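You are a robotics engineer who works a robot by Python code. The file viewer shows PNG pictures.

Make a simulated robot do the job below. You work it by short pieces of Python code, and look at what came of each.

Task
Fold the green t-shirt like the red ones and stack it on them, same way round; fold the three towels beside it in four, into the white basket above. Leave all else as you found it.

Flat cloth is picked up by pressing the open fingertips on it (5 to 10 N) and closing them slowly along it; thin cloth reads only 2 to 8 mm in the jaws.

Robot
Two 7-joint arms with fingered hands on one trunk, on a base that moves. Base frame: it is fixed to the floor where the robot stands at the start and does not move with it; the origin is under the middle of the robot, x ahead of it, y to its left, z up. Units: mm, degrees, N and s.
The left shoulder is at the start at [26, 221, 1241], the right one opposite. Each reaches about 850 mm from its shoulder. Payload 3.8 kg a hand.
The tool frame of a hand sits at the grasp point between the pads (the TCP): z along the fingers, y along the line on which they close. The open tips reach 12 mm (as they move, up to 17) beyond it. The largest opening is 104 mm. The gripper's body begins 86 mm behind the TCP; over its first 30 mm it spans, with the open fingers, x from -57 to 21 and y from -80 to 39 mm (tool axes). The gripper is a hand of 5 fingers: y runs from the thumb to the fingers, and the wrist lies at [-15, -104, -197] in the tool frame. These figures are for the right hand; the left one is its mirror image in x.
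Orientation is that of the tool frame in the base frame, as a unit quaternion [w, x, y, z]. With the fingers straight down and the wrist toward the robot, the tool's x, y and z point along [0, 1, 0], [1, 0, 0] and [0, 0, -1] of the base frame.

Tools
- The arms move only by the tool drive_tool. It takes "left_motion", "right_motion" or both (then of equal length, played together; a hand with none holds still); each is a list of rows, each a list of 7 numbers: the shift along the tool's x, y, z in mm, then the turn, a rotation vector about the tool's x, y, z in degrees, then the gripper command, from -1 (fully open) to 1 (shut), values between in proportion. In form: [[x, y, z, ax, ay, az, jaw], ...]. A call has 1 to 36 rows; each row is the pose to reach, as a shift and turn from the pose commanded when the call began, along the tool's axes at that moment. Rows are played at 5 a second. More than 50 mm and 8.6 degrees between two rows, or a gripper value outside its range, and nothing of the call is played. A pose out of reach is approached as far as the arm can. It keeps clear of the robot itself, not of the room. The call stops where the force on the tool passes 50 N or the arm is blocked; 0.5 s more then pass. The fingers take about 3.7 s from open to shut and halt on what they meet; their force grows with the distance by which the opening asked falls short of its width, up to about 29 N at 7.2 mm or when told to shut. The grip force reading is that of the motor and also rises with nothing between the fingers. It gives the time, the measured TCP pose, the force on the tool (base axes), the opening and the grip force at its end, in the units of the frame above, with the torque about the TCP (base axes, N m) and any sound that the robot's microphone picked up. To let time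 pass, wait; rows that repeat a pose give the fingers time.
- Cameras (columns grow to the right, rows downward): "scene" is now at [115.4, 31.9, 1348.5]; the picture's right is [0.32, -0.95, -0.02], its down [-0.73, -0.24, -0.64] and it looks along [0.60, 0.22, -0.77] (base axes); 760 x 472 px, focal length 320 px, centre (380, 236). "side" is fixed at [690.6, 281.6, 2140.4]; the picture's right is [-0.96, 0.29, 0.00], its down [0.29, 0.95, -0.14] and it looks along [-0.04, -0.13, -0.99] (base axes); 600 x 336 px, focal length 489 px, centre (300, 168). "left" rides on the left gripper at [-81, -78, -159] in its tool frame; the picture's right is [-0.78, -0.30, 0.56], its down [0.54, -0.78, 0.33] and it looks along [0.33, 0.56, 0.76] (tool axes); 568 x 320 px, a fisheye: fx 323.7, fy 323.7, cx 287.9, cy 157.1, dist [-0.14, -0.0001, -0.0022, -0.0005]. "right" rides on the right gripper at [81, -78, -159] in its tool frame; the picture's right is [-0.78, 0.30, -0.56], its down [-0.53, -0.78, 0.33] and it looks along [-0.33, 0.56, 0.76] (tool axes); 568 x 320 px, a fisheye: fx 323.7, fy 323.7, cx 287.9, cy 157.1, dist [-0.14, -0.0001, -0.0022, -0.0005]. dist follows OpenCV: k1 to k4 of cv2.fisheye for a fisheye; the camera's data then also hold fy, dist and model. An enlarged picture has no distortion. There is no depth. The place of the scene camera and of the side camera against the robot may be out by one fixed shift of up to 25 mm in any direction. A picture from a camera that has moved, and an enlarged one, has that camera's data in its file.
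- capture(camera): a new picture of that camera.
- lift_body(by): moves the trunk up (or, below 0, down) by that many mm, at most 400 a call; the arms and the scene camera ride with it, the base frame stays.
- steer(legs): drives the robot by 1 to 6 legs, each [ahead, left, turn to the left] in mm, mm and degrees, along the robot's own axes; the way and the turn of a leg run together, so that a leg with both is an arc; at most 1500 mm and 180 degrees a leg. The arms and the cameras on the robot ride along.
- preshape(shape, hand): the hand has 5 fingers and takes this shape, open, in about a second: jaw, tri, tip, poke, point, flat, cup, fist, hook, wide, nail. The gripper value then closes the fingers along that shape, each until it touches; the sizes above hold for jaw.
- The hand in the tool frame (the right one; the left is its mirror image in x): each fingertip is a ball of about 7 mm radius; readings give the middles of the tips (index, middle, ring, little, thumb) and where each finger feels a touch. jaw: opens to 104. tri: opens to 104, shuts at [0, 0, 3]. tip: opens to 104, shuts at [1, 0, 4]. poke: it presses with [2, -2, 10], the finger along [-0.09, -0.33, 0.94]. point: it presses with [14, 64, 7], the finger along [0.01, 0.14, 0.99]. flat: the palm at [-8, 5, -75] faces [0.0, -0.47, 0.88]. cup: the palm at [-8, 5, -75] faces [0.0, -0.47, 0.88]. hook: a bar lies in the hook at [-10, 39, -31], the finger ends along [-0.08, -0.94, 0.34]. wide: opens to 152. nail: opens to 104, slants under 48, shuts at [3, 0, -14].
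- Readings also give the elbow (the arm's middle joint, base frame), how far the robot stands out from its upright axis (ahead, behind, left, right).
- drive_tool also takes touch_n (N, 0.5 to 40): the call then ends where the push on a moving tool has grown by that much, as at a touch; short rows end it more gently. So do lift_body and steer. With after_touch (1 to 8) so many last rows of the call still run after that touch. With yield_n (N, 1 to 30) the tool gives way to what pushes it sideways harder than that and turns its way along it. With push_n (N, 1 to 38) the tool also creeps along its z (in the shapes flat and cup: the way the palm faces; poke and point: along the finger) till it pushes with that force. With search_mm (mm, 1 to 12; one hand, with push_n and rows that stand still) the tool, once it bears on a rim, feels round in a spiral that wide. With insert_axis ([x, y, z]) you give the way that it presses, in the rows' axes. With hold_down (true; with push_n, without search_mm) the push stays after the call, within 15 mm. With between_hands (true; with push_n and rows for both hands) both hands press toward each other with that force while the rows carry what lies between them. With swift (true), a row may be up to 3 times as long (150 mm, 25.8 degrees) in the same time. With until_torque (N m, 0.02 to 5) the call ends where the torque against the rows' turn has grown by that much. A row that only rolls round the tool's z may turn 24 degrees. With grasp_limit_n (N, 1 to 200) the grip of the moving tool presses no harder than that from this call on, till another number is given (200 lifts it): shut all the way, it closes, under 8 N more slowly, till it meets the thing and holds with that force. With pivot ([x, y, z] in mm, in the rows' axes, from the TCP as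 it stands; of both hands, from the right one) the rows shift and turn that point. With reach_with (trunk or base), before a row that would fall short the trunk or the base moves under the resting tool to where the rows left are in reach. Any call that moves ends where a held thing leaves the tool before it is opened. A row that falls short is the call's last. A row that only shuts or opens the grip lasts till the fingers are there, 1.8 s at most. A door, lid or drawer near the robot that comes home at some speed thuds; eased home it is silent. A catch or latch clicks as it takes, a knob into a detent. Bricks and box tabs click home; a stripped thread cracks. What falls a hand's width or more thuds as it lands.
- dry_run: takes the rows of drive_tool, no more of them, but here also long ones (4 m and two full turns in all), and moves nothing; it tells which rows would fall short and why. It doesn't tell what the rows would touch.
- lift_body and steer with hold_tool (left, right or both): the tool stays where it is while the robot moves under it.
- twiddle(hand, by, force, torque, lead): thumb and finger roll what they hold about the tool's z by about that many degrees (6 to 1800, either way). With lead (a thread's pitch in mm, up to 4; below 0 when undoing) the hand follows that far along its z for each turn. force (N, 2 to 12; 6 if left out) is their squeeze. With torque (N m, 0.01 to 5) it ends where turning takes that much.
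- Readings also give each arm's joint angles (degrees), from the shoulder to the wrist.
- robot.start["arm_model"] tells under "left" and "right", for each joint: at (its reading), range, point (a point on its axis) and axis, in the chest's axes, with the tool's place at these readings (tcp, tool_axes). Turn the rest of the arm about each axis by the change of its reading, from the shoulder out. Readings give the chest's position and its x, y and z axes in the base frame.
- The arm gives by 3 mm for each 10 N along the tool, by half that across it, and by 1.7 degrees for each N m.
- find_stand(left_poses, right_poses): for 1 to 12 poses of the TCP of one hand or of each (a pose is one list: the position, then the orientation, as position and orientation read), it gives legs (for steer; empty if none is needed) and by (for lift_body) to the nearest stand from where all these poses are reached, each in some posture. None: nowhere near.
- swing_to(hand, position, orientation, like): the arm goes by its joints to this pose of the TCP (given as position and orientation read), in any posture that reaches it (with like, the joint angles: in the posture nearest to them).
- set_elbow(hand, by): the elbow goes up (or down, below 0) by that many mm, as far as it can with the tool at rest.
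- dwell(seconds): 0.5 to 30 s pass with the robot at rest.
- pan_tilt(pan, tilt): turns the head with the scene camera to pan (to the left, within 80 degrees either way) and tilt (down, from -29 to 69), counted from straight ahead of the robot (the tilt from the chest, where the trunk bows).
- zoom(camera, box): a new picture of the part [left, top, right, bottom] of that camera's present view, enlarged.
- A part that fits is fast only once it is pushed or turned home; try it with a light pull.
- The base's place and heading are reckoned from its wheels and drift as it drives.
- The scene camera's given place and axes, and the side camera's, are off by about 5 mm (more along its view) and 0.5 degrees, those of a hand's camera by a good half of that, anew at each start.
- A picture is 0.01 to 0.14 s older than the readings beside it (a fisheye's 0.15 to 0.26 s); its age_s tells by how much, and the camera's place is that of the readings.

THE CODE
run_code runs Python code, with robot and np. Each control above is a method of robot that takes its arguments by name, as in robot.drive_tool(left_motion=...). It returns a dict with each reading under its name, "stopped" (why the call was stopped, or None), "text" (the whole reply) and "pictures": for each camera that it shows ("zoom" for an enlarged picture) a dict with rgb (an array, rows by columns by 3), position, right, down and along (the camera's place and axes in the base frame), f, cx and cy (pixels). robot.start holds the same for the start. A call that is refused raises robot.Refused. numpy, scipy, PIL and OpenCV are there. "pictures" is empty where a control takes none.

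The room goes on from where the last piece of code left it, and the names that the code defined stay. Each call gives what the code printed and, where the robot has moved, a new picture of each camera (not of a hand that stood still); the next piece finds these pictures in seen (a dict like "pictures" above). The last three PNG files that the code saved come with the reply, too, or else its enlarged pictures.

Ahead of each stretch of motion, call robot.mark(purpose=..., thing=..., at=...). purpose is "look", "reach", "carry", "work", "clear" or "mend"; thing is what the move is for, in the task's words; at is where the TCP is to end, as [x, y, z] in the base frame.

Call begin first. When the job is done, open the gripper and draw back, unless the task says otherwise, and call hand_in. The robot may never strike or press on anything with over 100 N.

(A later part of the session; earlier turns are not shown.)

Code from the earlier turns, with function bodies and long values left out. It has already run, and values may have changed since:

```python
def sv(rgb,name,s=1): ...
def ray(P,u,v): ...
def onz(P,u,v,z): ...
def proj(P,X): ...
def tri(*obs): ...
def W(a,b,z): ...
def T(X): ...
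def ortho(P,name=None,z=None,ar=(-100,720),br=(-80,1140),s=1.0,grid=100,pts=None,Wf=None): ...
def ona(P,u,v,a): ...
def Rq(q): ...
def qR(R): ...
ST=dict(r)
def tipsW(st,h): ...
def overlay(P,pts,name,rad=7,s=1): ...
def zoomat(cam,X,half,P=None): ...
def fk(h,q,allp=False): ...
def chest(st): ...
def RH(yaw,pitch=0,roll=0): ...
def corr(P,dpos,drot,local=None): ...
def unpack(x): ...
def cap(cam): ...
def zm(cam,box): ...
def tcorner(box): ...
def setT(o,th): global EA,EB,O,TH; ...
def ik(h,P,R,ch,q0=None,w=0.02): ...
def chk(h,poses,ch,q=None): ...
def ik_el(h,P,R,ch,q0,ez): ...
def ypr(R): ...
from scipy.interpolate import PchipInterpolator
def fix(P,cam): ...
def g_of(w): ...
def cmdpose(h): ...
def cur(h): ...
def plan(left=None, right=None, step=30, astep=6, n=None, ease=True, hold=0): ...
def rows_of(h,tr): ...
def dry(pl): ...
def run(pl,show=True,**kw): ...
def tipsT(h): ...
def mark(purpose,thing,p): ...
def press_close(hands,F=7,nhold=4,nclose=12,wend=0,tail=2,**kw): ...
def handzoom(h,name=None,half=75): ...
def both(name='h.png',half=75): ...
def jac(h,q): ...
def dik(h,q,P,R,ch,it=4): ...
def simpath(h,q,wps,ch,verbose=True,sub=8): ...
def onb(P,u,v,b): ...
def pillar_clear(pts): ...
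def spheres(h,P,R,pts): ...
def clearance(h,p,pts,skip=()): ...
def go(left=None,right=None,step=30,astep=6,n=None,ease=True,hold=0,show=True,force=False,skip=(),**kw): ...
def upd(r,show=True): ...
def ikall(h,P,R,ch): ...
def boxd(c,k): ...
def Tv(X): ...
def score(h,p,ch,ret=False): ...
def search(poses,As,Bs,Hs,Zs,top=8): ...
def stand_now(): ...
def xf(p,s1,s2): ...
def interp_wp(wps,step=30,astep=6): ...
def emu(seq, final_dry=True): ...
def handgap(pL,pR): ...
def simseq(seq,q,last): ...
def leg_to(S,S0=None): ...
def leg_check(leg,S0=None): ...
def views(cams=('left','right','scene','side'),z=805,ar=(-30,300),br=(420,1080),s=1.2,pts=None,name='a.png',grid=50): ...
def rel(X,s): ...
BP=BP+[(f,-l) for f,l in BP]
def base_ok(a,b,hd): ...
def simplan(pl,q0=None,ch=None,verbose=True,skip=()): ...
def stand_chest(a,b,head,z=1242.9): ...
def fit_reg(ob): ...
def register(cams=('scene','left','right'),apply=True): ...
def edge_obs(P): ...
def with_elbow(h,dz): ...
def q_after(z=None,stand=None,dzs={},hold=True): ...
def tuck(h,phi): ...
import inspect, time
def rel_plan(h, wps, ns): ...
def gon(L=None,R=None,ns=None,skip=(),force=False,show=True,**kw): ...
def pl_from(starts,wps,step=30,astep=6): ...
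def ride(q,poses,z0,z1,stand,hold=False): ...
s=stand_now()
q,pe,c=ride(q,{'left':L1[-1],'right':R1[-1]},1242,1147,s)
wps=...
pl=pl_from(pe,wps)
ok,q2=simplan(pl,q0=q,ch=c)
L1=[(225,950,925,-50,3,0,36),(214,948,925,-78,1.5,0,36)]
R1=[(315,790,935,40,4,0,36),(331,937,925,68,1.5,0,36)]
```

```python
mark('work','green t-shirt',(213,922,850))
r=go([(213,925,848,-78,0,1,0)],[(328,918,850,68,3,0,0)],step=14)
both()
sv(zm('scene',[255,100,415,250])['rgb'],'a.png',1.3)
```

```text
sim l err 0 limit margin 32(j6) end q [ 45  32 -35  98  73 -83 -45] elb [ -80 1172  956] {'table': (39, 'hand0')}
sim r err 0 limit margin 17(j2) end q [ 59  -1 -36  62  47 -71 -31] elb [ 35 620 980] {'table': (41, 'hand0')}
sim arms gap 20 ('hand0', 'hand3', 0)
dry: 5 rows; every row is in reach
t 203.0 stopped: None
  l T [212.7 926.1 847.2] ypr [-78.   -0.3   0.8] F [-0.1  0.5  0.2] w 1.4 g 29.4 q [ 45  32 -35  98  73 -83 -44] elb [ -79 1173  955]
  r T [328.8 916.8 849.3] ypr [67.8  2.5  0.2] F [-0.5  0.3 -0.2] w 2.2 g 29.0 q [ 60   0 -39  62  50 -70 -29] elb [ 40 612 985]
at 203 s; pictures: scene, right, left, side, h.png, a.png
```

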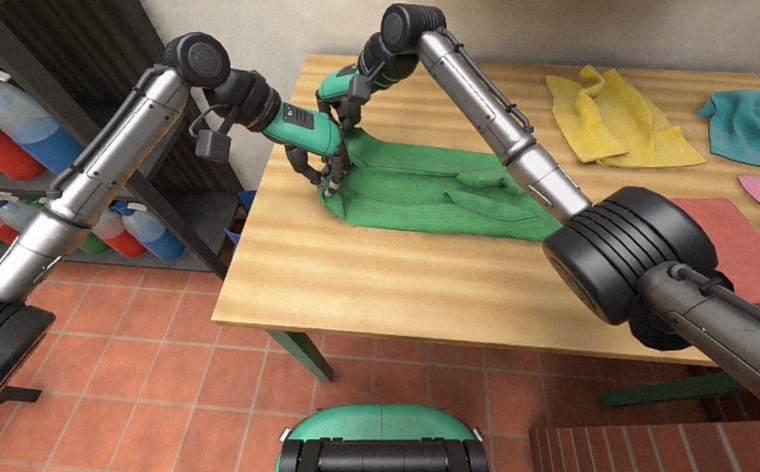

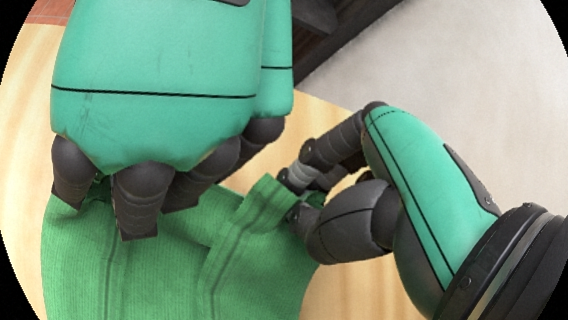

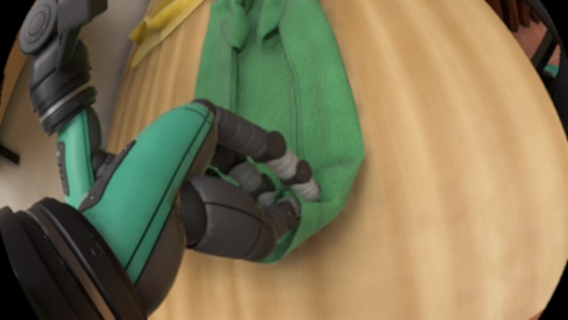

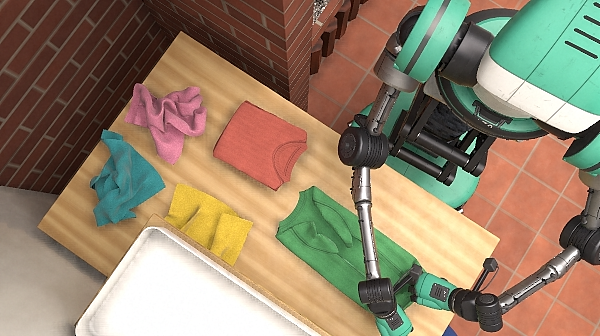

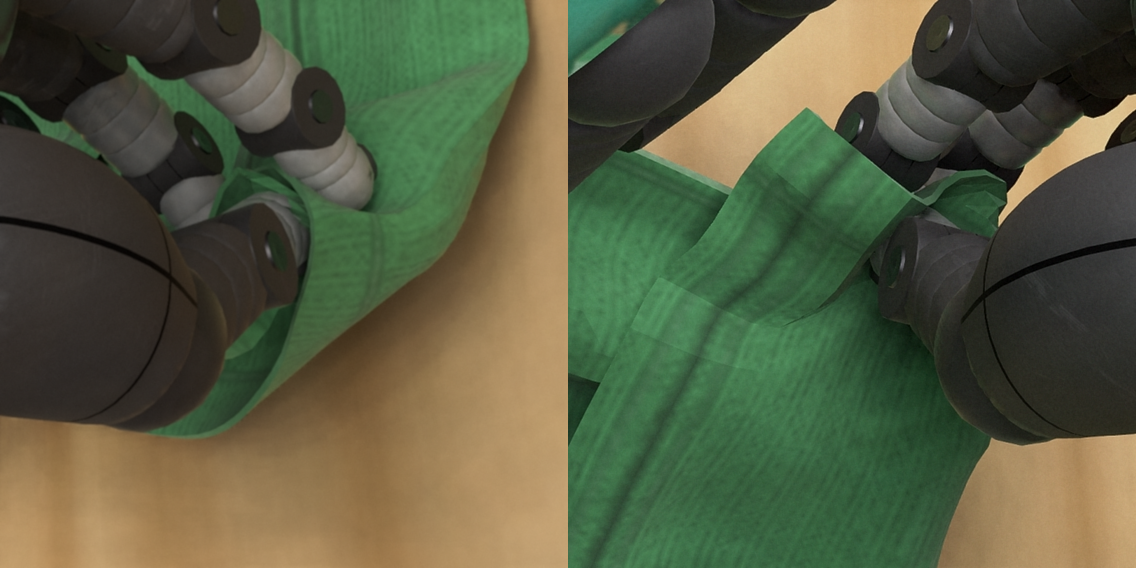

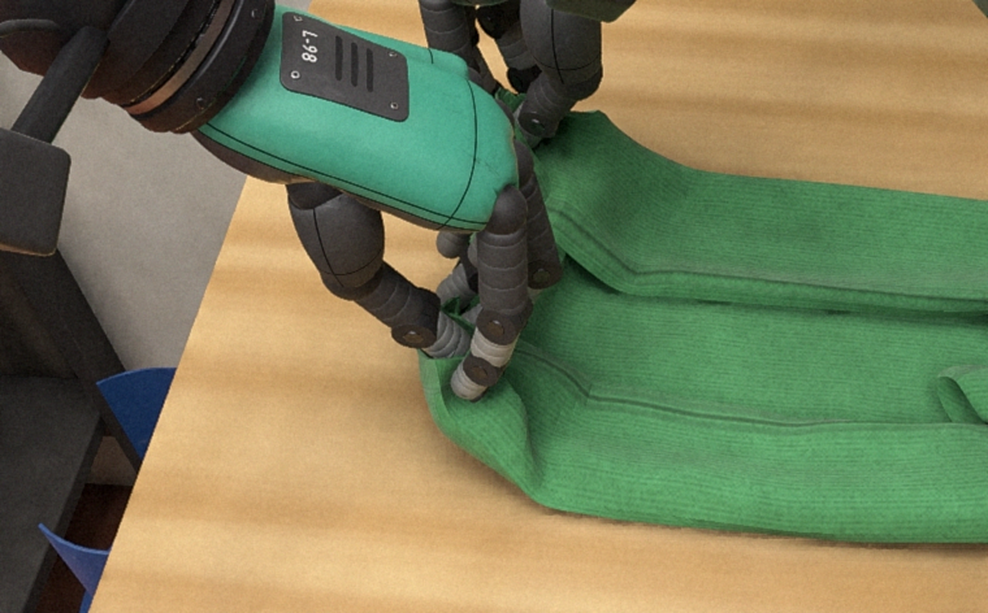

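```python
mark('work','green t-shirt',(191,640,905))
L=[(206,860,915,-78,0,3,0),(198,760,965,-78,-3,6,0),(190,650,920,-78,-7,9,0)]
R=[(326,852,915,68,5,0,0),(319,752,965,68,10,0,0),(310,642,920,68,15,0,0)]
r=go(L,R,step=20)
ortho(zm('side',[260,130,520,336]),'b.png',z=815,ar=(100,470),br=(500,1020),s=1.6,grid=50)
sv(zm('scene',[330,60,630,280])['rgb'],'a.png',1.2)
```

```text
sim l err 0 limit margin 19(j2) end q [ 66  -3 -59  87  49 -85 -14] elb [  17  995 1003] {}
sim r err 0 limit margin 24(j2) end q [ 41  32  -9  90  76 -83 -46] elb [-29 440 951] {'pillar': (48, 'upper'), 'shelf': (55, 'hand5'), 'red': (68, 'upper')}
sim arms gap 24 ('hand0', 'hand3', 0)
dry: 18 rows; every row is in reach
t 207.2 stopped: None
  l T [189.9 649.  919.9] ypr [-78.2  -6.9   9. ] F [-0.2  0.2  0.1] w 1.4 g 28.7 q [ 69  -2 -63  87  53 -82 -12] elb [  24 1004 1017]
  r T [311.3 641.5 918.7] ypr [68.2 15.1 -0.5] F [-0.4  0.  -0.2] w 2.2 g 29.0 q [ 42  35 -13  90  80 -79 -46] elb [-31 426 961]
at 207 s; pictures: scene, right, left, side, b.png, a.png
```

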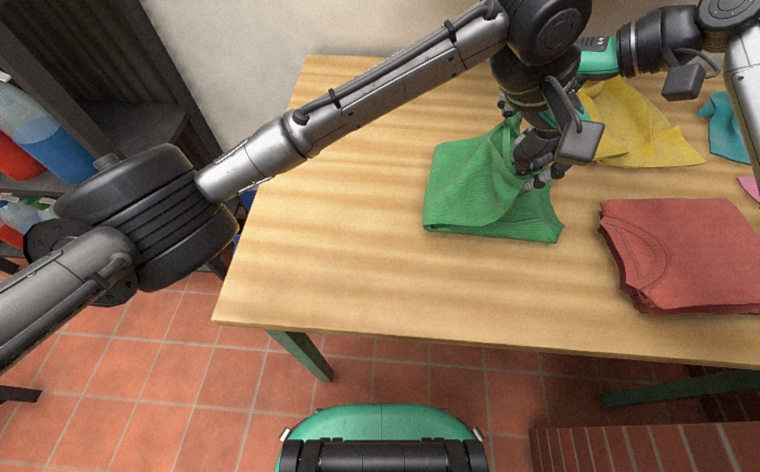

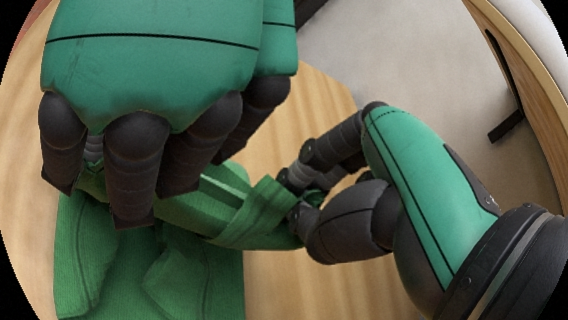

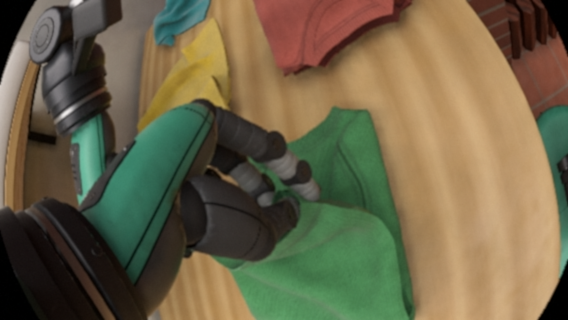

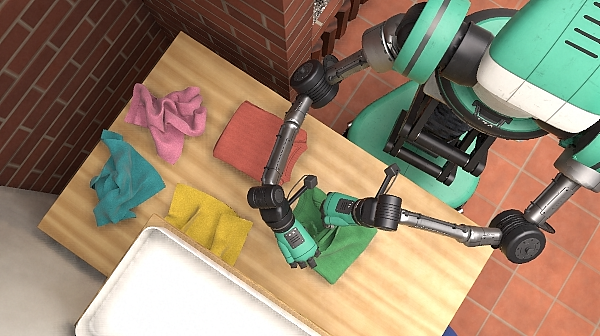

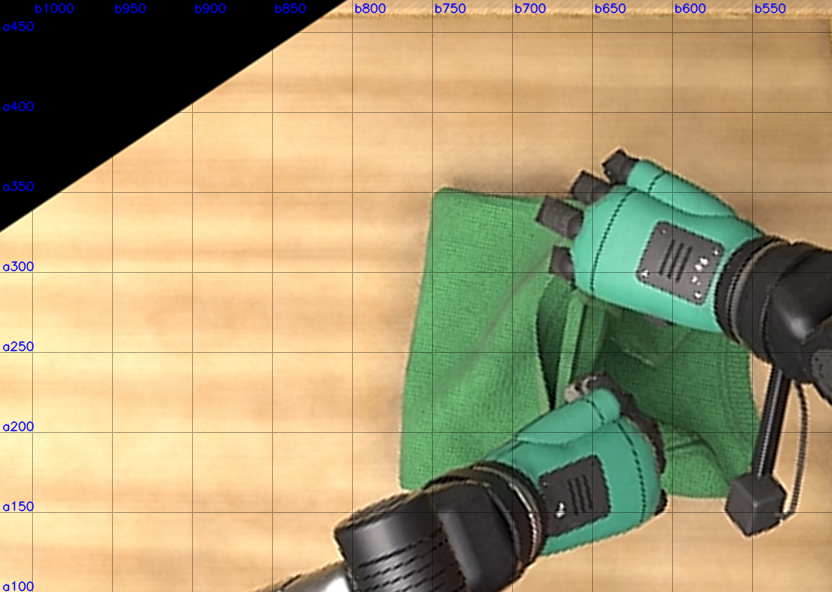

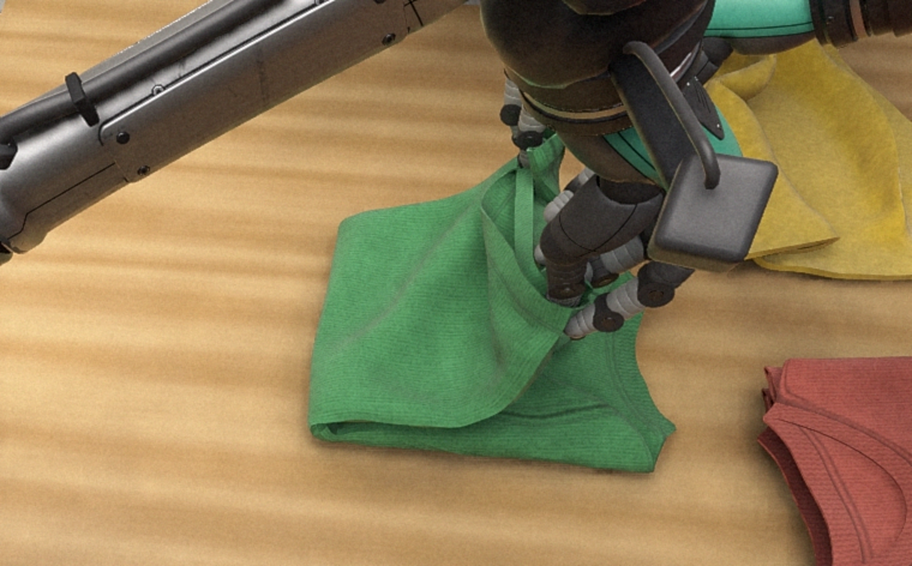

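```python
mark('work','green t-shirt',(186,562,846))
L=[(187,600,882,-78,-9,10,0),(185,562,846,-78,-12,10,0)]
R=[(308,598,882,68,17,0,0),(306,564,846,68,20,0,0)]
r=go(L,R,step=16)
ortho(zm('side',[260,130,520,336]),'b.png',z=820,ar=(100,420),br=(460,850),s=2,grid=50)
sv(zm('scene',[380,80,640,280])['rgb'],'a.png',1.2)
both()
```

```text
sim l err 0 limit margin 3(j2) end q [ 69 -20 -71  61  47 -73 -12] elb [   7  912 1025] {'table': (62, 'hand0'), 'red': (29, 'hand0')}
sim r err 0 limit margin 35(j6) end q [ 32  38  -5  80  89 -78 -65] elb [-67 410 945] {'pillar': (15, 'upper'), 'red': (44, 'hand3')}
sim arms gap 18 ('hand1', 'hand4', 8)
dry: 9 rows; every row is in reach
t 209.7 stopped: None
  l T [185.1 563.1 845.9] ypr [-78.  -12.1   9.9] F [0.1 0.2 0.1] w 1.4 g 29.0 q [ 83 -17 -88  61  66 -63  -4] elb [  31  924 1076]
  r T [305.6 565.1 844.9] ypr [68.2 20.   0.4] F [-0.3  0.1  0. ] w 2.2 g 29.1 q [ 32  38  -5  80  89 -78 -66] elb [-66 410 945]
at 210 s; pictures: scene, right, left, side, b.png, a.png, h.png
```

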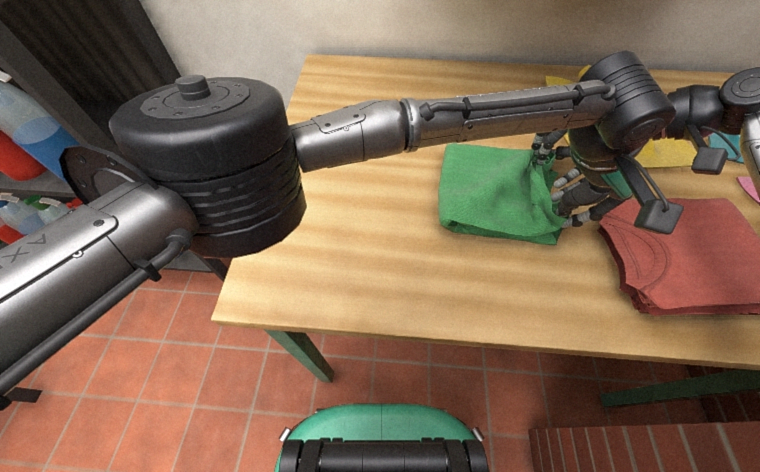

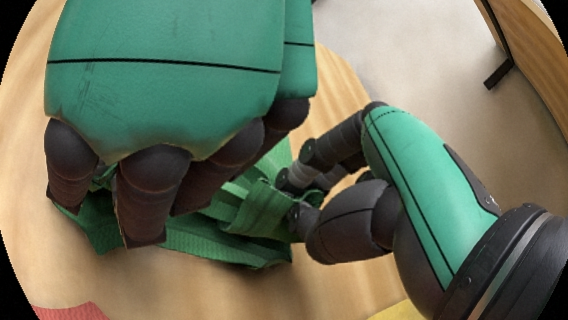

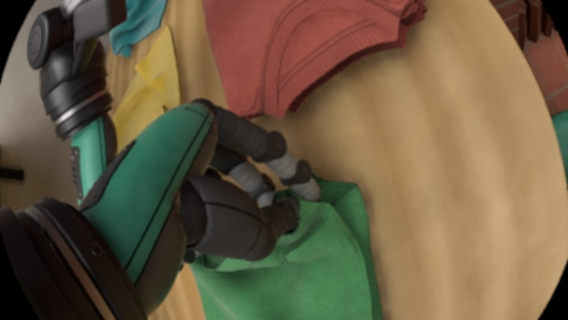

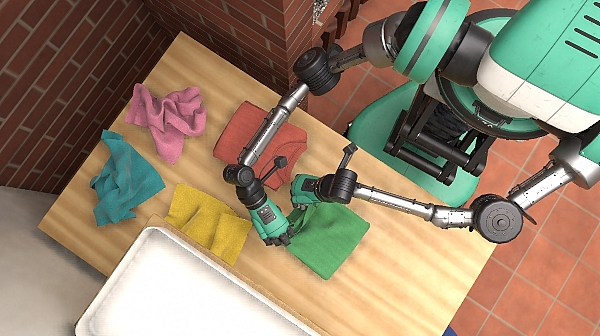

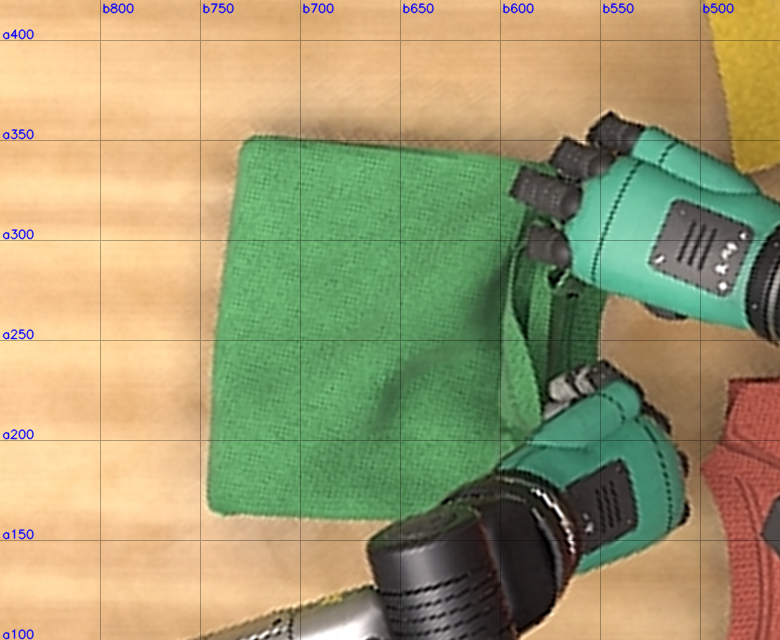

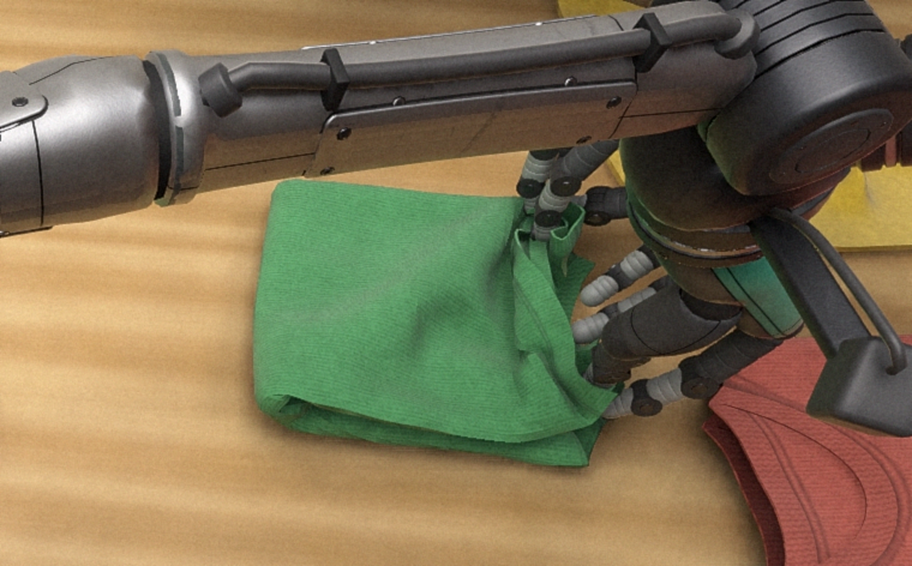

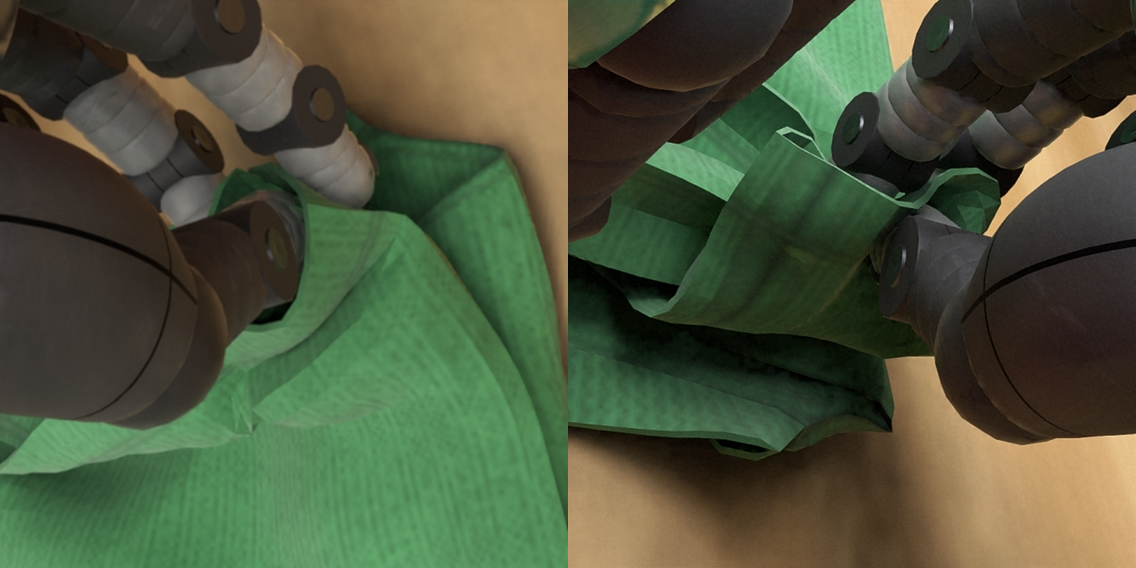

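```python
mark('mend','green t-shirt',(187,591,846))
L=[(189,630,925,-78,-6,8,0),(196,725,972,-78,-3,6,0),(196,722,950,-78,-5,6,0),(191,655,893,-78,-14,8,0),(187,591,846,-78,-24,10,0)]
R=[(310,627,925,68,15,0,0),(317,718,972,68,12,0,0),(317,715,950,68,14,0,0),(312,653,893,68,24,0,0),(308,591,846,68,34,0,0)]
pl=plan(L,R,22,6); simplan(pl); dry(pl)
```

```text
sim l err 19 limit margin 3(j2) end q [ 81 -20 -84  55  62 -76  -6] elb [  26  913 1073] {'table': (52, 'hand0'), 'red': (29, 'hand0')}
sim r err 0 limit margin 32(j6) end q [ 28  33   0  78  98 -74 -74] elb [-79 428 925] {'pillar': (15, 'upper'), 'shelf': (61, 'hand1'), 'table': (53, 'hand3'), 'red': (27, 'hand3')}
sim arms gap 19 ('hand0', 'hand2', 19)
dry: 20 rows; every row is in reach
at 210 s; pictures: scene, side
```

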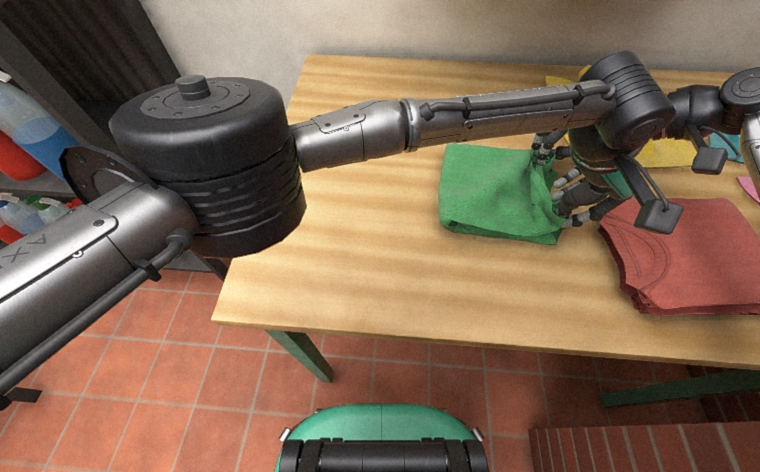

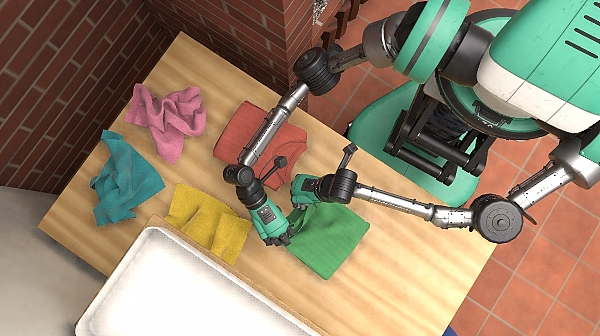

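```python
L[-1]=(187,591,846,-78,-21,10,0)
r=go(L,R,step=22)
ortho(zm('side',[260,130,520,336]),'b.png',z=820,ar=(100,420),br=(460,850),s=2,grid=50)
sv(zm('scene',[380,80,640,280])['rgb'],'a.png',1.2)
both()
```

```text
sim l err 0 limit margin 3(j2) end q [ 85 -19 -89  58  68 -71  -6] elb [  30  915 1087] {'table': (55, 'hand0'), 'red': (32, 'hand0')}
sim r err 0 limit margin 32(j6) end q [ 28  33   0  78  98 -74 -74] elb [-79 428 925] {'pillar': (15, 'upper'), 'shelf': (61, 'hand1'), 'table': (53, 'hand3'), 'red': (27, 'hand3')}
sim arms gap 20 ('hand1', 'hand4', 0)
dry: 20 rows; every row is in reach
t 214.3 stopped: None
  l T [186.7 590.9 846. ] ypr [-78.1 -21.2   9.9] F [-0.2  0.2  0.2] w 1.1 g 29.1 q [ 86 -19 -90  57  70 -70  -6] elb [  30  914 1090]
  r T [308.1 591.2 846.6] ypr [68.  34.  -0.2] F [-0.2  0.3  0.1] w 2.2 g 29.1 q [ 28  32   0  78  98 -74 -74] elb [-79 429 923]
at 214 s; pictures: scene, right, left, side, b.png, a.png, h.png
```

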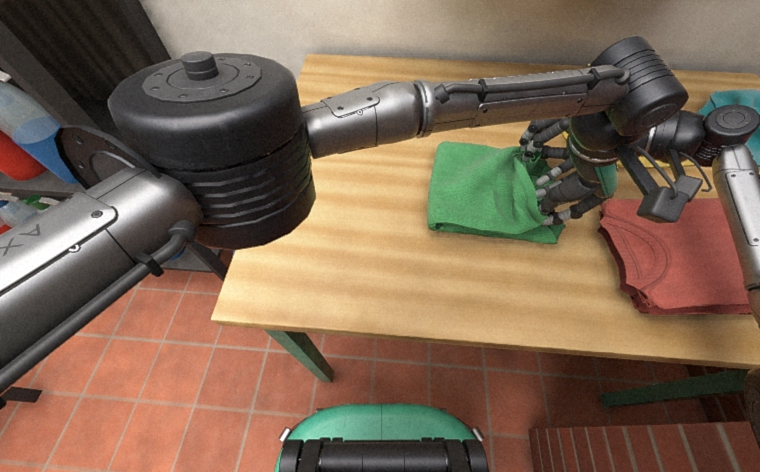

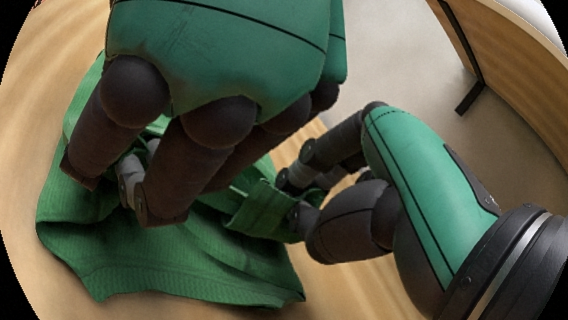

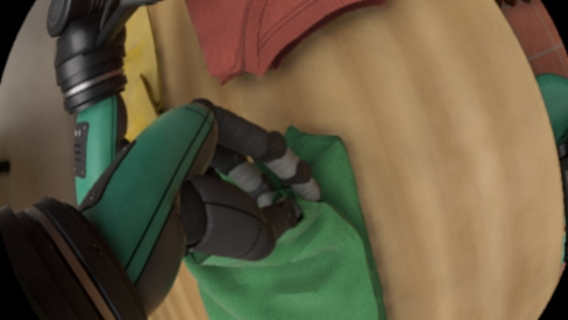

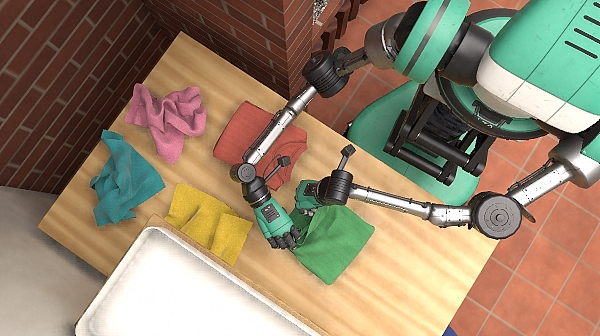

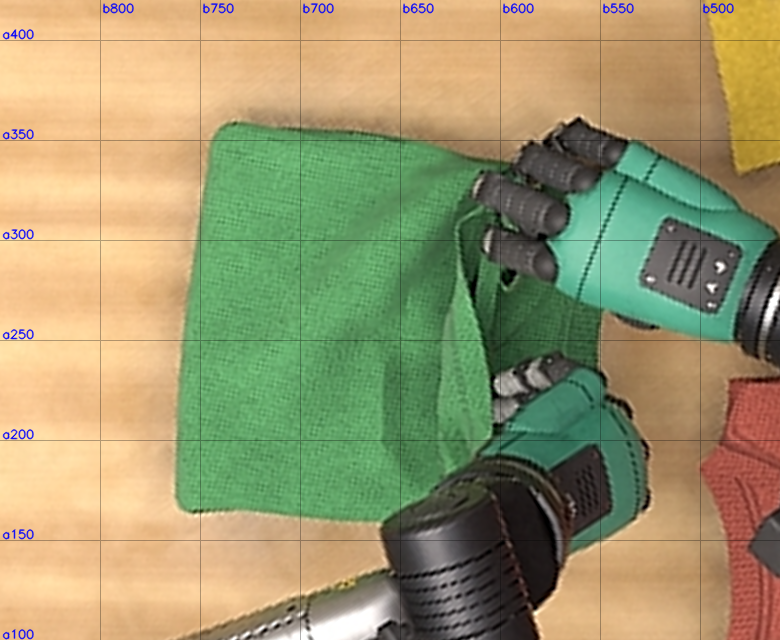

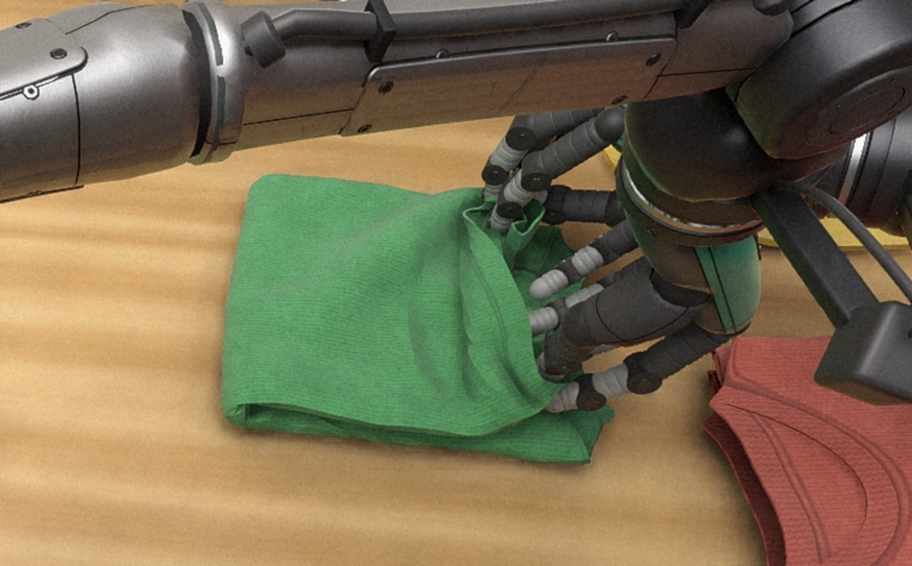

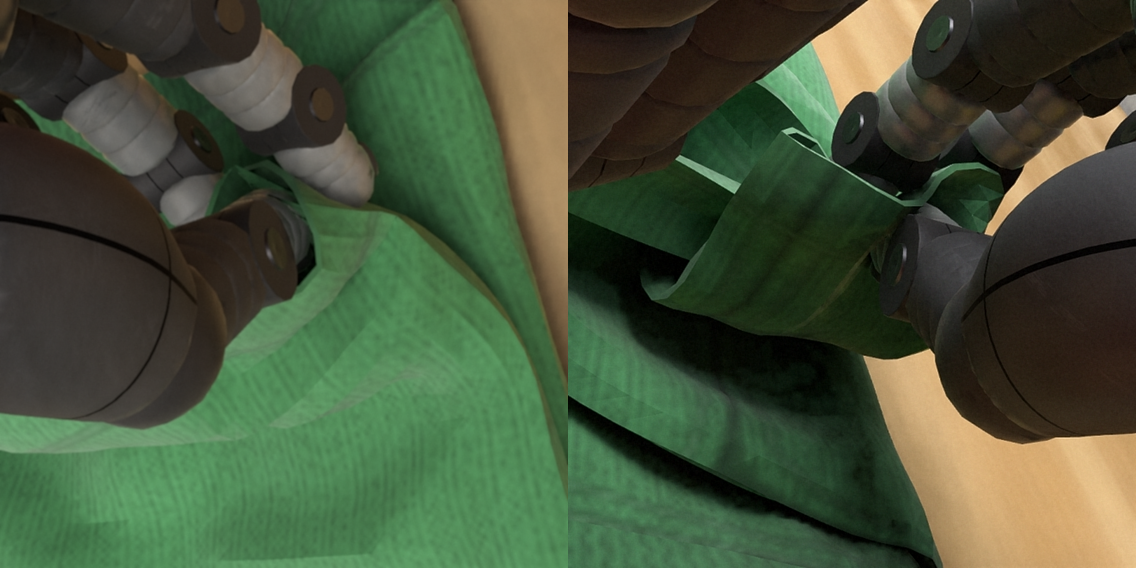

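```python
mark('clear','green t-shirt',(180,575,910))
L=[(186,583,846,-78,-17,10,30),(184,560,850,-78,-8,10,32),(180,556,875,-80,0,8,36),(176,575,915,-82,6,4,36)]
R=[(307,584,848,68,31,0,30),(305,563,850,68,22,0,32),(305,560,876,64,16,0,36),(308,580,918,56,10,0,36)]
r=gon(L,R,[7,3,2,2])
ortho(zm('side',[260,130,520,336]),'b.png',z=820,ar=(100,420),br=(460,850),s=2,grid=50)
sv(zm('scene',[380,80,640,280])['rgb'],'a.png',1.2)
```

```text
sim l err 0 limit margin 4(j2) end q [ 82  -1 -80  80  75 -54 -10] elb [  44 1005 1069] {'table': (55, 'hand0'), 'red': (32, 'hand0')}
sim r err 0 limit margin 37(j6) end q [ 38  43 -11  95  77 -77 -36] elb [-55 391 972] {'pillar': (-3, 'upper'), 'table': (54, 'hand3'), 'red': (28, 'hand3')}
sim arms gap 14 ('hand1', 'hand4', 13)
Traceback (most recent call last):
  File "code109", line 4, in <module>
    r=gon(L,R,[7,3,2,2])
  File "code92", line 14, in gon
    if not ok and not force: raise RuntimeError('too near the room')
                             ^^^^^^^^^^^^^^^^^^^^^^^^^^^^^^^^^^^^^^^
RuntimeError: too near the room
at 214 s; pictures: none, as the robot has not moved
```

```python
for dz in (-10,-20,-30):
    q,e,pts=with_elbow('right',dz); print(dz,e,np.round(q),T(pts[3]))
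    q0={'left':ST['left_joint angles'],'right':q}
    pl={'left':rel_plan('left',L,[7,3,2,2]),'right':rel_plan('right',R,[7,3,2,2])}
    simplan(pl,q0=q0,ch=chest(ST))
```

```text
-10 1.1368683772161603e-13 [ 28.  27.   6.  78.  92. -79. -74.] [-75.9 449.5 913.1]
sim l err 0 limit margin 4(j2) end q [ 82  -1 -80  80  75 -54 -10] elb [  44 1005 1069] {'table': (55, 'hand0'), 'red': (32, 'hand0')}
sim r err 0 limit margin 32(j6) end q [ 37  37  -5  95  71 -82 -37] elb [-51 413 954] {'pillar': (19, 'upper'), 'table': (54, 'hand3'), 'red': (28, 'hand3')}
sim arms gap 14 ('hand1', 'hand4', 13)
-20 3.780087354243733e-12 [ 29.  20.  13.  78.  83. -85. -74.] [-68.9 478.8 903.1]
sim l err 0 limit margin 4(j2) end q [ 82  -1 -80  80  75 -54 -10] elb [  44 1005 1069] {'table': (55, 'hand0'), 'red': (32, 'hand0')}
sim r err 0 limit margin 25(j6) end q [ 36  28   3  95  63 -90 -41] elb [-44 448 934] {'pillar': (53, 'upper'), 'table': (54, 'hand3'), 'red': (28, 'hand3')}
sim arms gap 14 ('hand1', 'hand4', 13)
-30 0.008095176355359696 [ 32.  11.  23.  78.  71. -94. -76.] [-55.5 519.6 898. ]
sim l err 0 limit margin 4(j2) end q [ 82  -1 -80  80  75 -54 -10] elb [  44 1005 1069] {'table': (55, 'hand0'), 'red': (32, 'hand0')}
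sim r err 0 limit margin 16(j6) end q [ 38  17  12  95  52 -99 -46] elb [-32 500 919] {'table': (44, 'upper'), 'red': (28, 'hand3')}
sim arms gap 14 ('hand1', 'hand4', 13)
at 214 s; pictures: none, as the robot has not moved
```

```python
upd(robot.set_elbow(hand='right',by=-18))
r=gon(L,R,[7,3,2,2])
ortho(zm('side',[260,130,520,336]),'b.png',z=820,ar=(100,420),br=(460,850),s=2,grid=50)
sv(zm('scene',[380,80,640,280])['rgb'],'a.png',1.2)
```

```text
t 215.3 stopped: None
  l T [186.8 590.7 846.1] ypr [-78.1 -21.1   9.9] F [0.  0.4 0.3] w 1.1 g 29.1 q [ 86 -19 -90  57  70 -70  -6] elb [  31  915 1090]
  r T [308.3 590.6 846.6] ypr [67.9 34.1 -0. ] F [-0.1  0.2  0.2] w 2.2 g 29.0 q [ 28  26   8  78  90 -80 -74] elb [-74 456 910]
sim l err 0 limit margin 4(j2) end q [ 82  -1 -80  80  75 -54 -10] elb [  45 1005 1069] {'table': (56, 'hand0'), 'red': (32, 'hand0')}
sim r err 0 limit margin 30(j6) end q [ 37  35  -3  95  69 -84 -38] elb [-49 421 948] {'pillar': (27, 'upper'), 'table': (54, 'hand3'), 'red': (27, 'hand3')}
sim arms gap 14 ('hand1', 'hand4', 13)
dry: 14 rows; every row is in reach
t 218.6 stopped: None
  l T [176.4 574.6 914.7] ypr [-81.6   6.4   4.3] F [-0.3 -0.   0.1] w 34.3 g 0.1 q [ 86   0 -85  81  79 -50  -8] elb [  49 1010 1089]
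  r T [308.  579.9 918.2] ypr [56.  10.  -0.1] F [-0.   0.1 -0.1] w 35.6 g 0.0 q [ 36  35  -3  95  69 -84 -38] elb [-50 422 948]
at 219 s; pictures: scene, right, left, side, b.png, a.png
```

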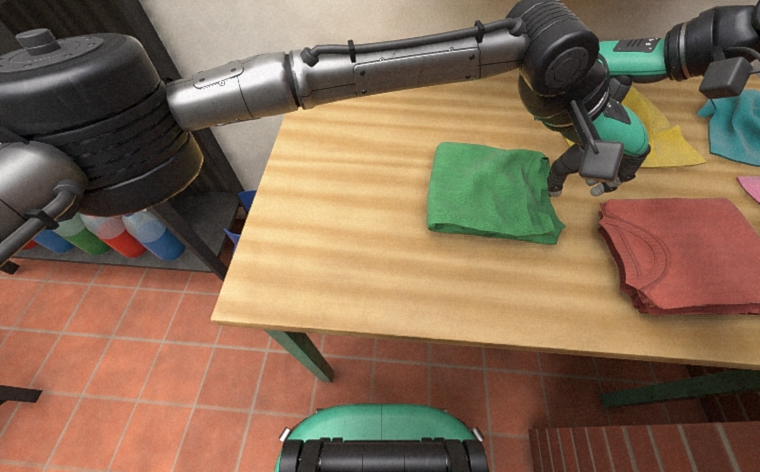

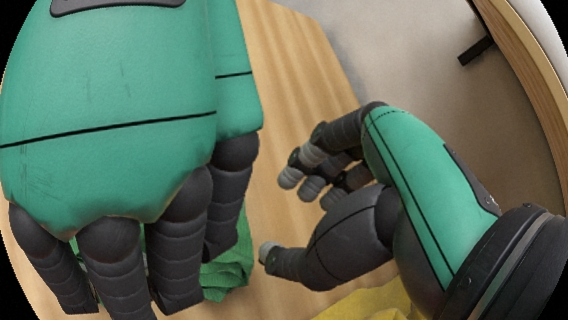

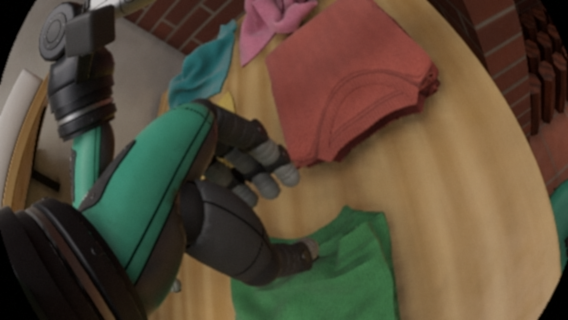

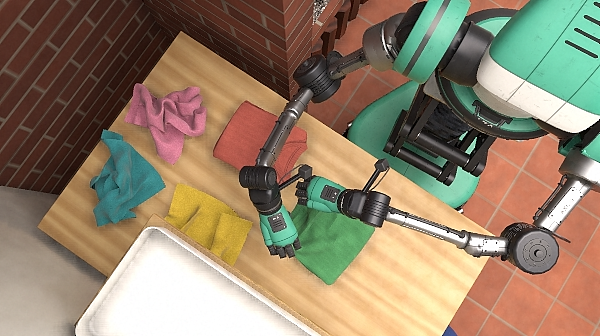

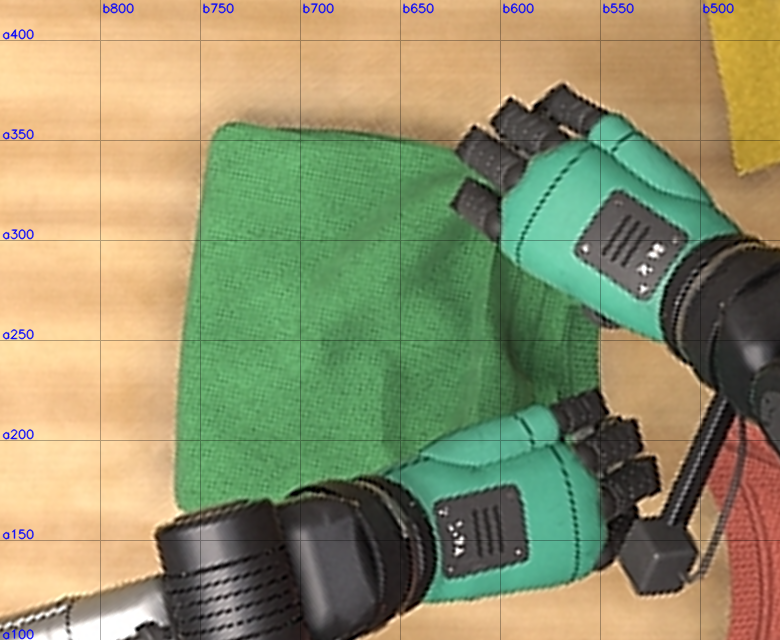

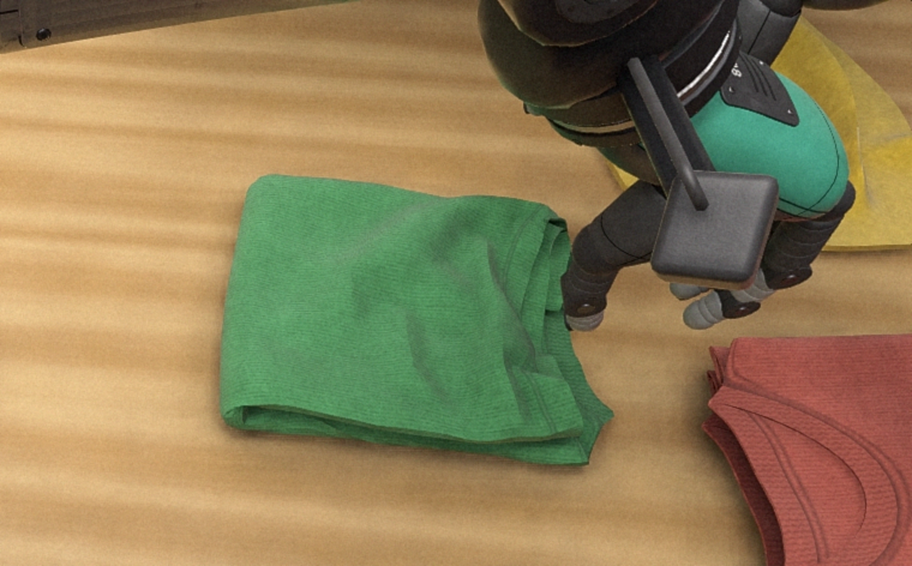

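```python
yl,yr=-113,-73
for p in (-3,15,35):
    print(p,handgap((306,575,815,yl,p,-7),(186,578,815,yr,p,7)),handgap((306,575,815,-108,p,-7),(186,578,815,-68,p,7)))
P=[('left',(306,575,815,-108,-3,-7)),('right',(186,578,815,-68,-3,7)),('left',(221,297,1045,-108,35,-7)),('right',(101,284,1045,-68,35,7)),
   ('left',(202,470,861,-108,32,-7)),('right',(82,457,861,-68,32,7)),('left',(290,560,1065,-108,25,-7)),('right',(170,560,1065,-68,25,7))]
t0=time.time()
res=search(P,range(-340,-200,20),range(700,1000,30),range(-70,-10,8),(1150,1200,1243,1300),top=14)
for x in res: print(x)
print(time.time()-t0)
a,b,hd,z=res[0][1:]
ch=stand_chest(a,b,hd,z)
for h,p in P: print(h,p,score(h,p,ch,True))
print(BP)
```

```text
-3 ((7, 4, 4), 274) ((7, 4, 4), 276)
15 ((34, 4, 4), 283) ((34, 4, 4), 283)
35 ((49, 4, 4), 295) ((49, 4, 4), 293)
(np.float64(0.4), -220, 880, -70, 1200)
(np.float64(0.4), -220, 880, -70, 1150)
(np.float64(0.4), -220, 850, -62, 1243)
(np.float64(0.4), -220, 850, -62, 1200)
(np.float64(0.4), -220, 850, -62, 1150)
(np.float64(0.4), -220, 850, -70, 1150)
(np.float64(0.4), -220, 820, -54, 1300)
(np.float64(0.4), -220, 820, -54, 1243)
(np.float64(0.4), -220, 820, -54, 1200)
(np.float64(0.4), -220, 820, -54, 1150)
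(np.float64(0.4), -220, 820, -62, 1243)
(np.float64(0.4), -220, 820, -62, 1200)
(np.float64(0.4), -220, 820, -62, 1150)
(np.float64(0.4), -220, 790, -54, 1300)
1.8770172595977783
left (306, 575, 815, -108, -3, -7) (np.float64(15.103164969047066), {'q': array([ 21,  17,  27,  87,  42, -98, -57]), 'el': array([129, 861, 939]), 'cl': 45, 'self': 76, 'phi': 5})
right (186, 578, 815, -68, -3, 7) (np.float64(0.6816009932959091), {'q': array([ 64, -22, -91,  58,  26, -74,  89]), 'el': array([-209,  607, 1062]), 'cl': 156, 'self': 27, 'phi': 70})
left (221, 297, 1045, -108, 35, -7) (np.float64(18.095273513279867), {'q': array([ 53,   6,  17,  71,  50, -74, -46]), 'el': array([ 116,  714, 1020]), 'cl': 54, 'self': 86, 'phi': -10})
right (101, 284, 1045, -68, 35, 7) (np.float64(28.649382969127213), {'q': array([ 76,   6, -74,  77,   2, -67,  79]), 'el': array([-323,  504, 1106]), 'cl': 85, 'self': 88, 'phi': 70})
left (202, 470, 861, -108, 32, -7) (np.float64(37.42695917650428), {'q': array([  5,  44,  -4,  97,  97, -39, -52]), 'el': array([200, 962, 984]), 'cl': 112, 'self': 105, 'phi': 50})
right (82, 457, 861, -68, 32, 7) (np.float64(28.61638173749577), {'q': array([ 56,   6, -90,  91, -19, -81,  97]), 'el': array([-337,  557, 1008]), 'cl': 113, 'self': 72, 'phi': 65})
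left (290, 560, 1065, -108, 25, -7) (np.float64(0.4094638061310931), {'q': array([  35,   17,   39,  105,   62, -111,  -37]), 'el': array([153, 810, 970]), 'cl': 1, 'self': 90, 'phi': -10})
right (170, 560, 1065, -68, 25, 7) (np.float64(5.645137138959456), {'q': array([ 96, -17, -90,  87,  28, -97, 102]), 'el': array([-214,  554, 1197]), 'cl': 161, 'self': 47, 'phi': 95})
[(215, 0), (214, 75), (212, 150), (205, 225), (185, 265), (160, 297), (100, 295), (40, 287), (-110, 212), (-300, 130), (-380, 0), (215, 0), (214, -75), (212, -150), (205, -225), (185, -265), (160, -297), (100, -295), (40, -287), (-110, -212), (-300, -130), (-380, 0)]
at 219 s; pictures: none, as the robot has not moved
```

```python
Pk=zm('side',[340,40,540,220]); sv(Pk['rgb'],'a.png',1.0); print(Pk['rgb'].shape)
Ps=cap('scene'); sv(Ps['rgb'][372:,240:540],'b.png',3)
print(ST['stands out'],ST['chest position'])
```

```text
(336, 600, 3)
[630.0, 360.0, 330.0, 460.0] [146.6, 89.8, 1151.6]
at 219 s; pictures: a.png, b.png
```

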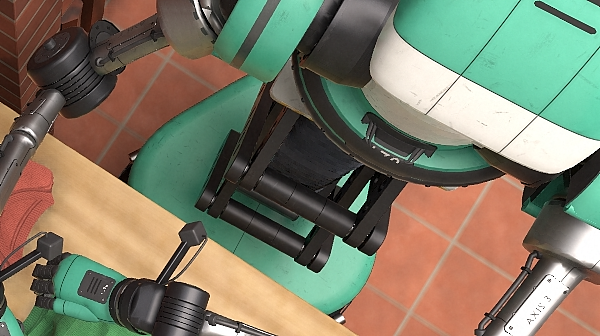

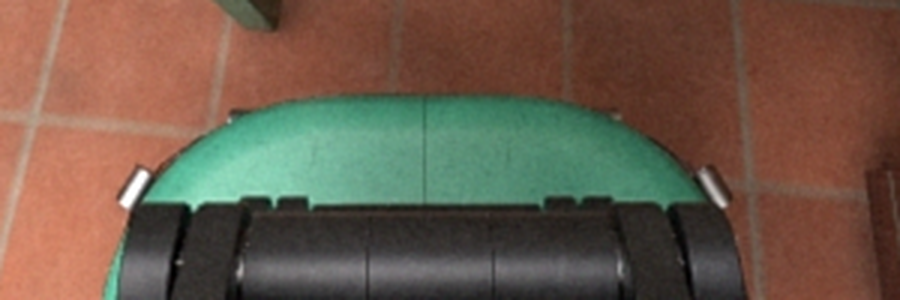

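```python
X1=tri((Pk,372,243),(Ps,290,455)); X2=tri((Pk,238,170),(Ps,478,455))
print(X1,X2)
```

```text
(array([144.4, 264.3, 731. ]), array([1.4, 1.4])) (array([315.2,  99.2, 760.3]), array([3.6, 3.6]))
at 219 s; pictures: none, as the robot has not moved
```

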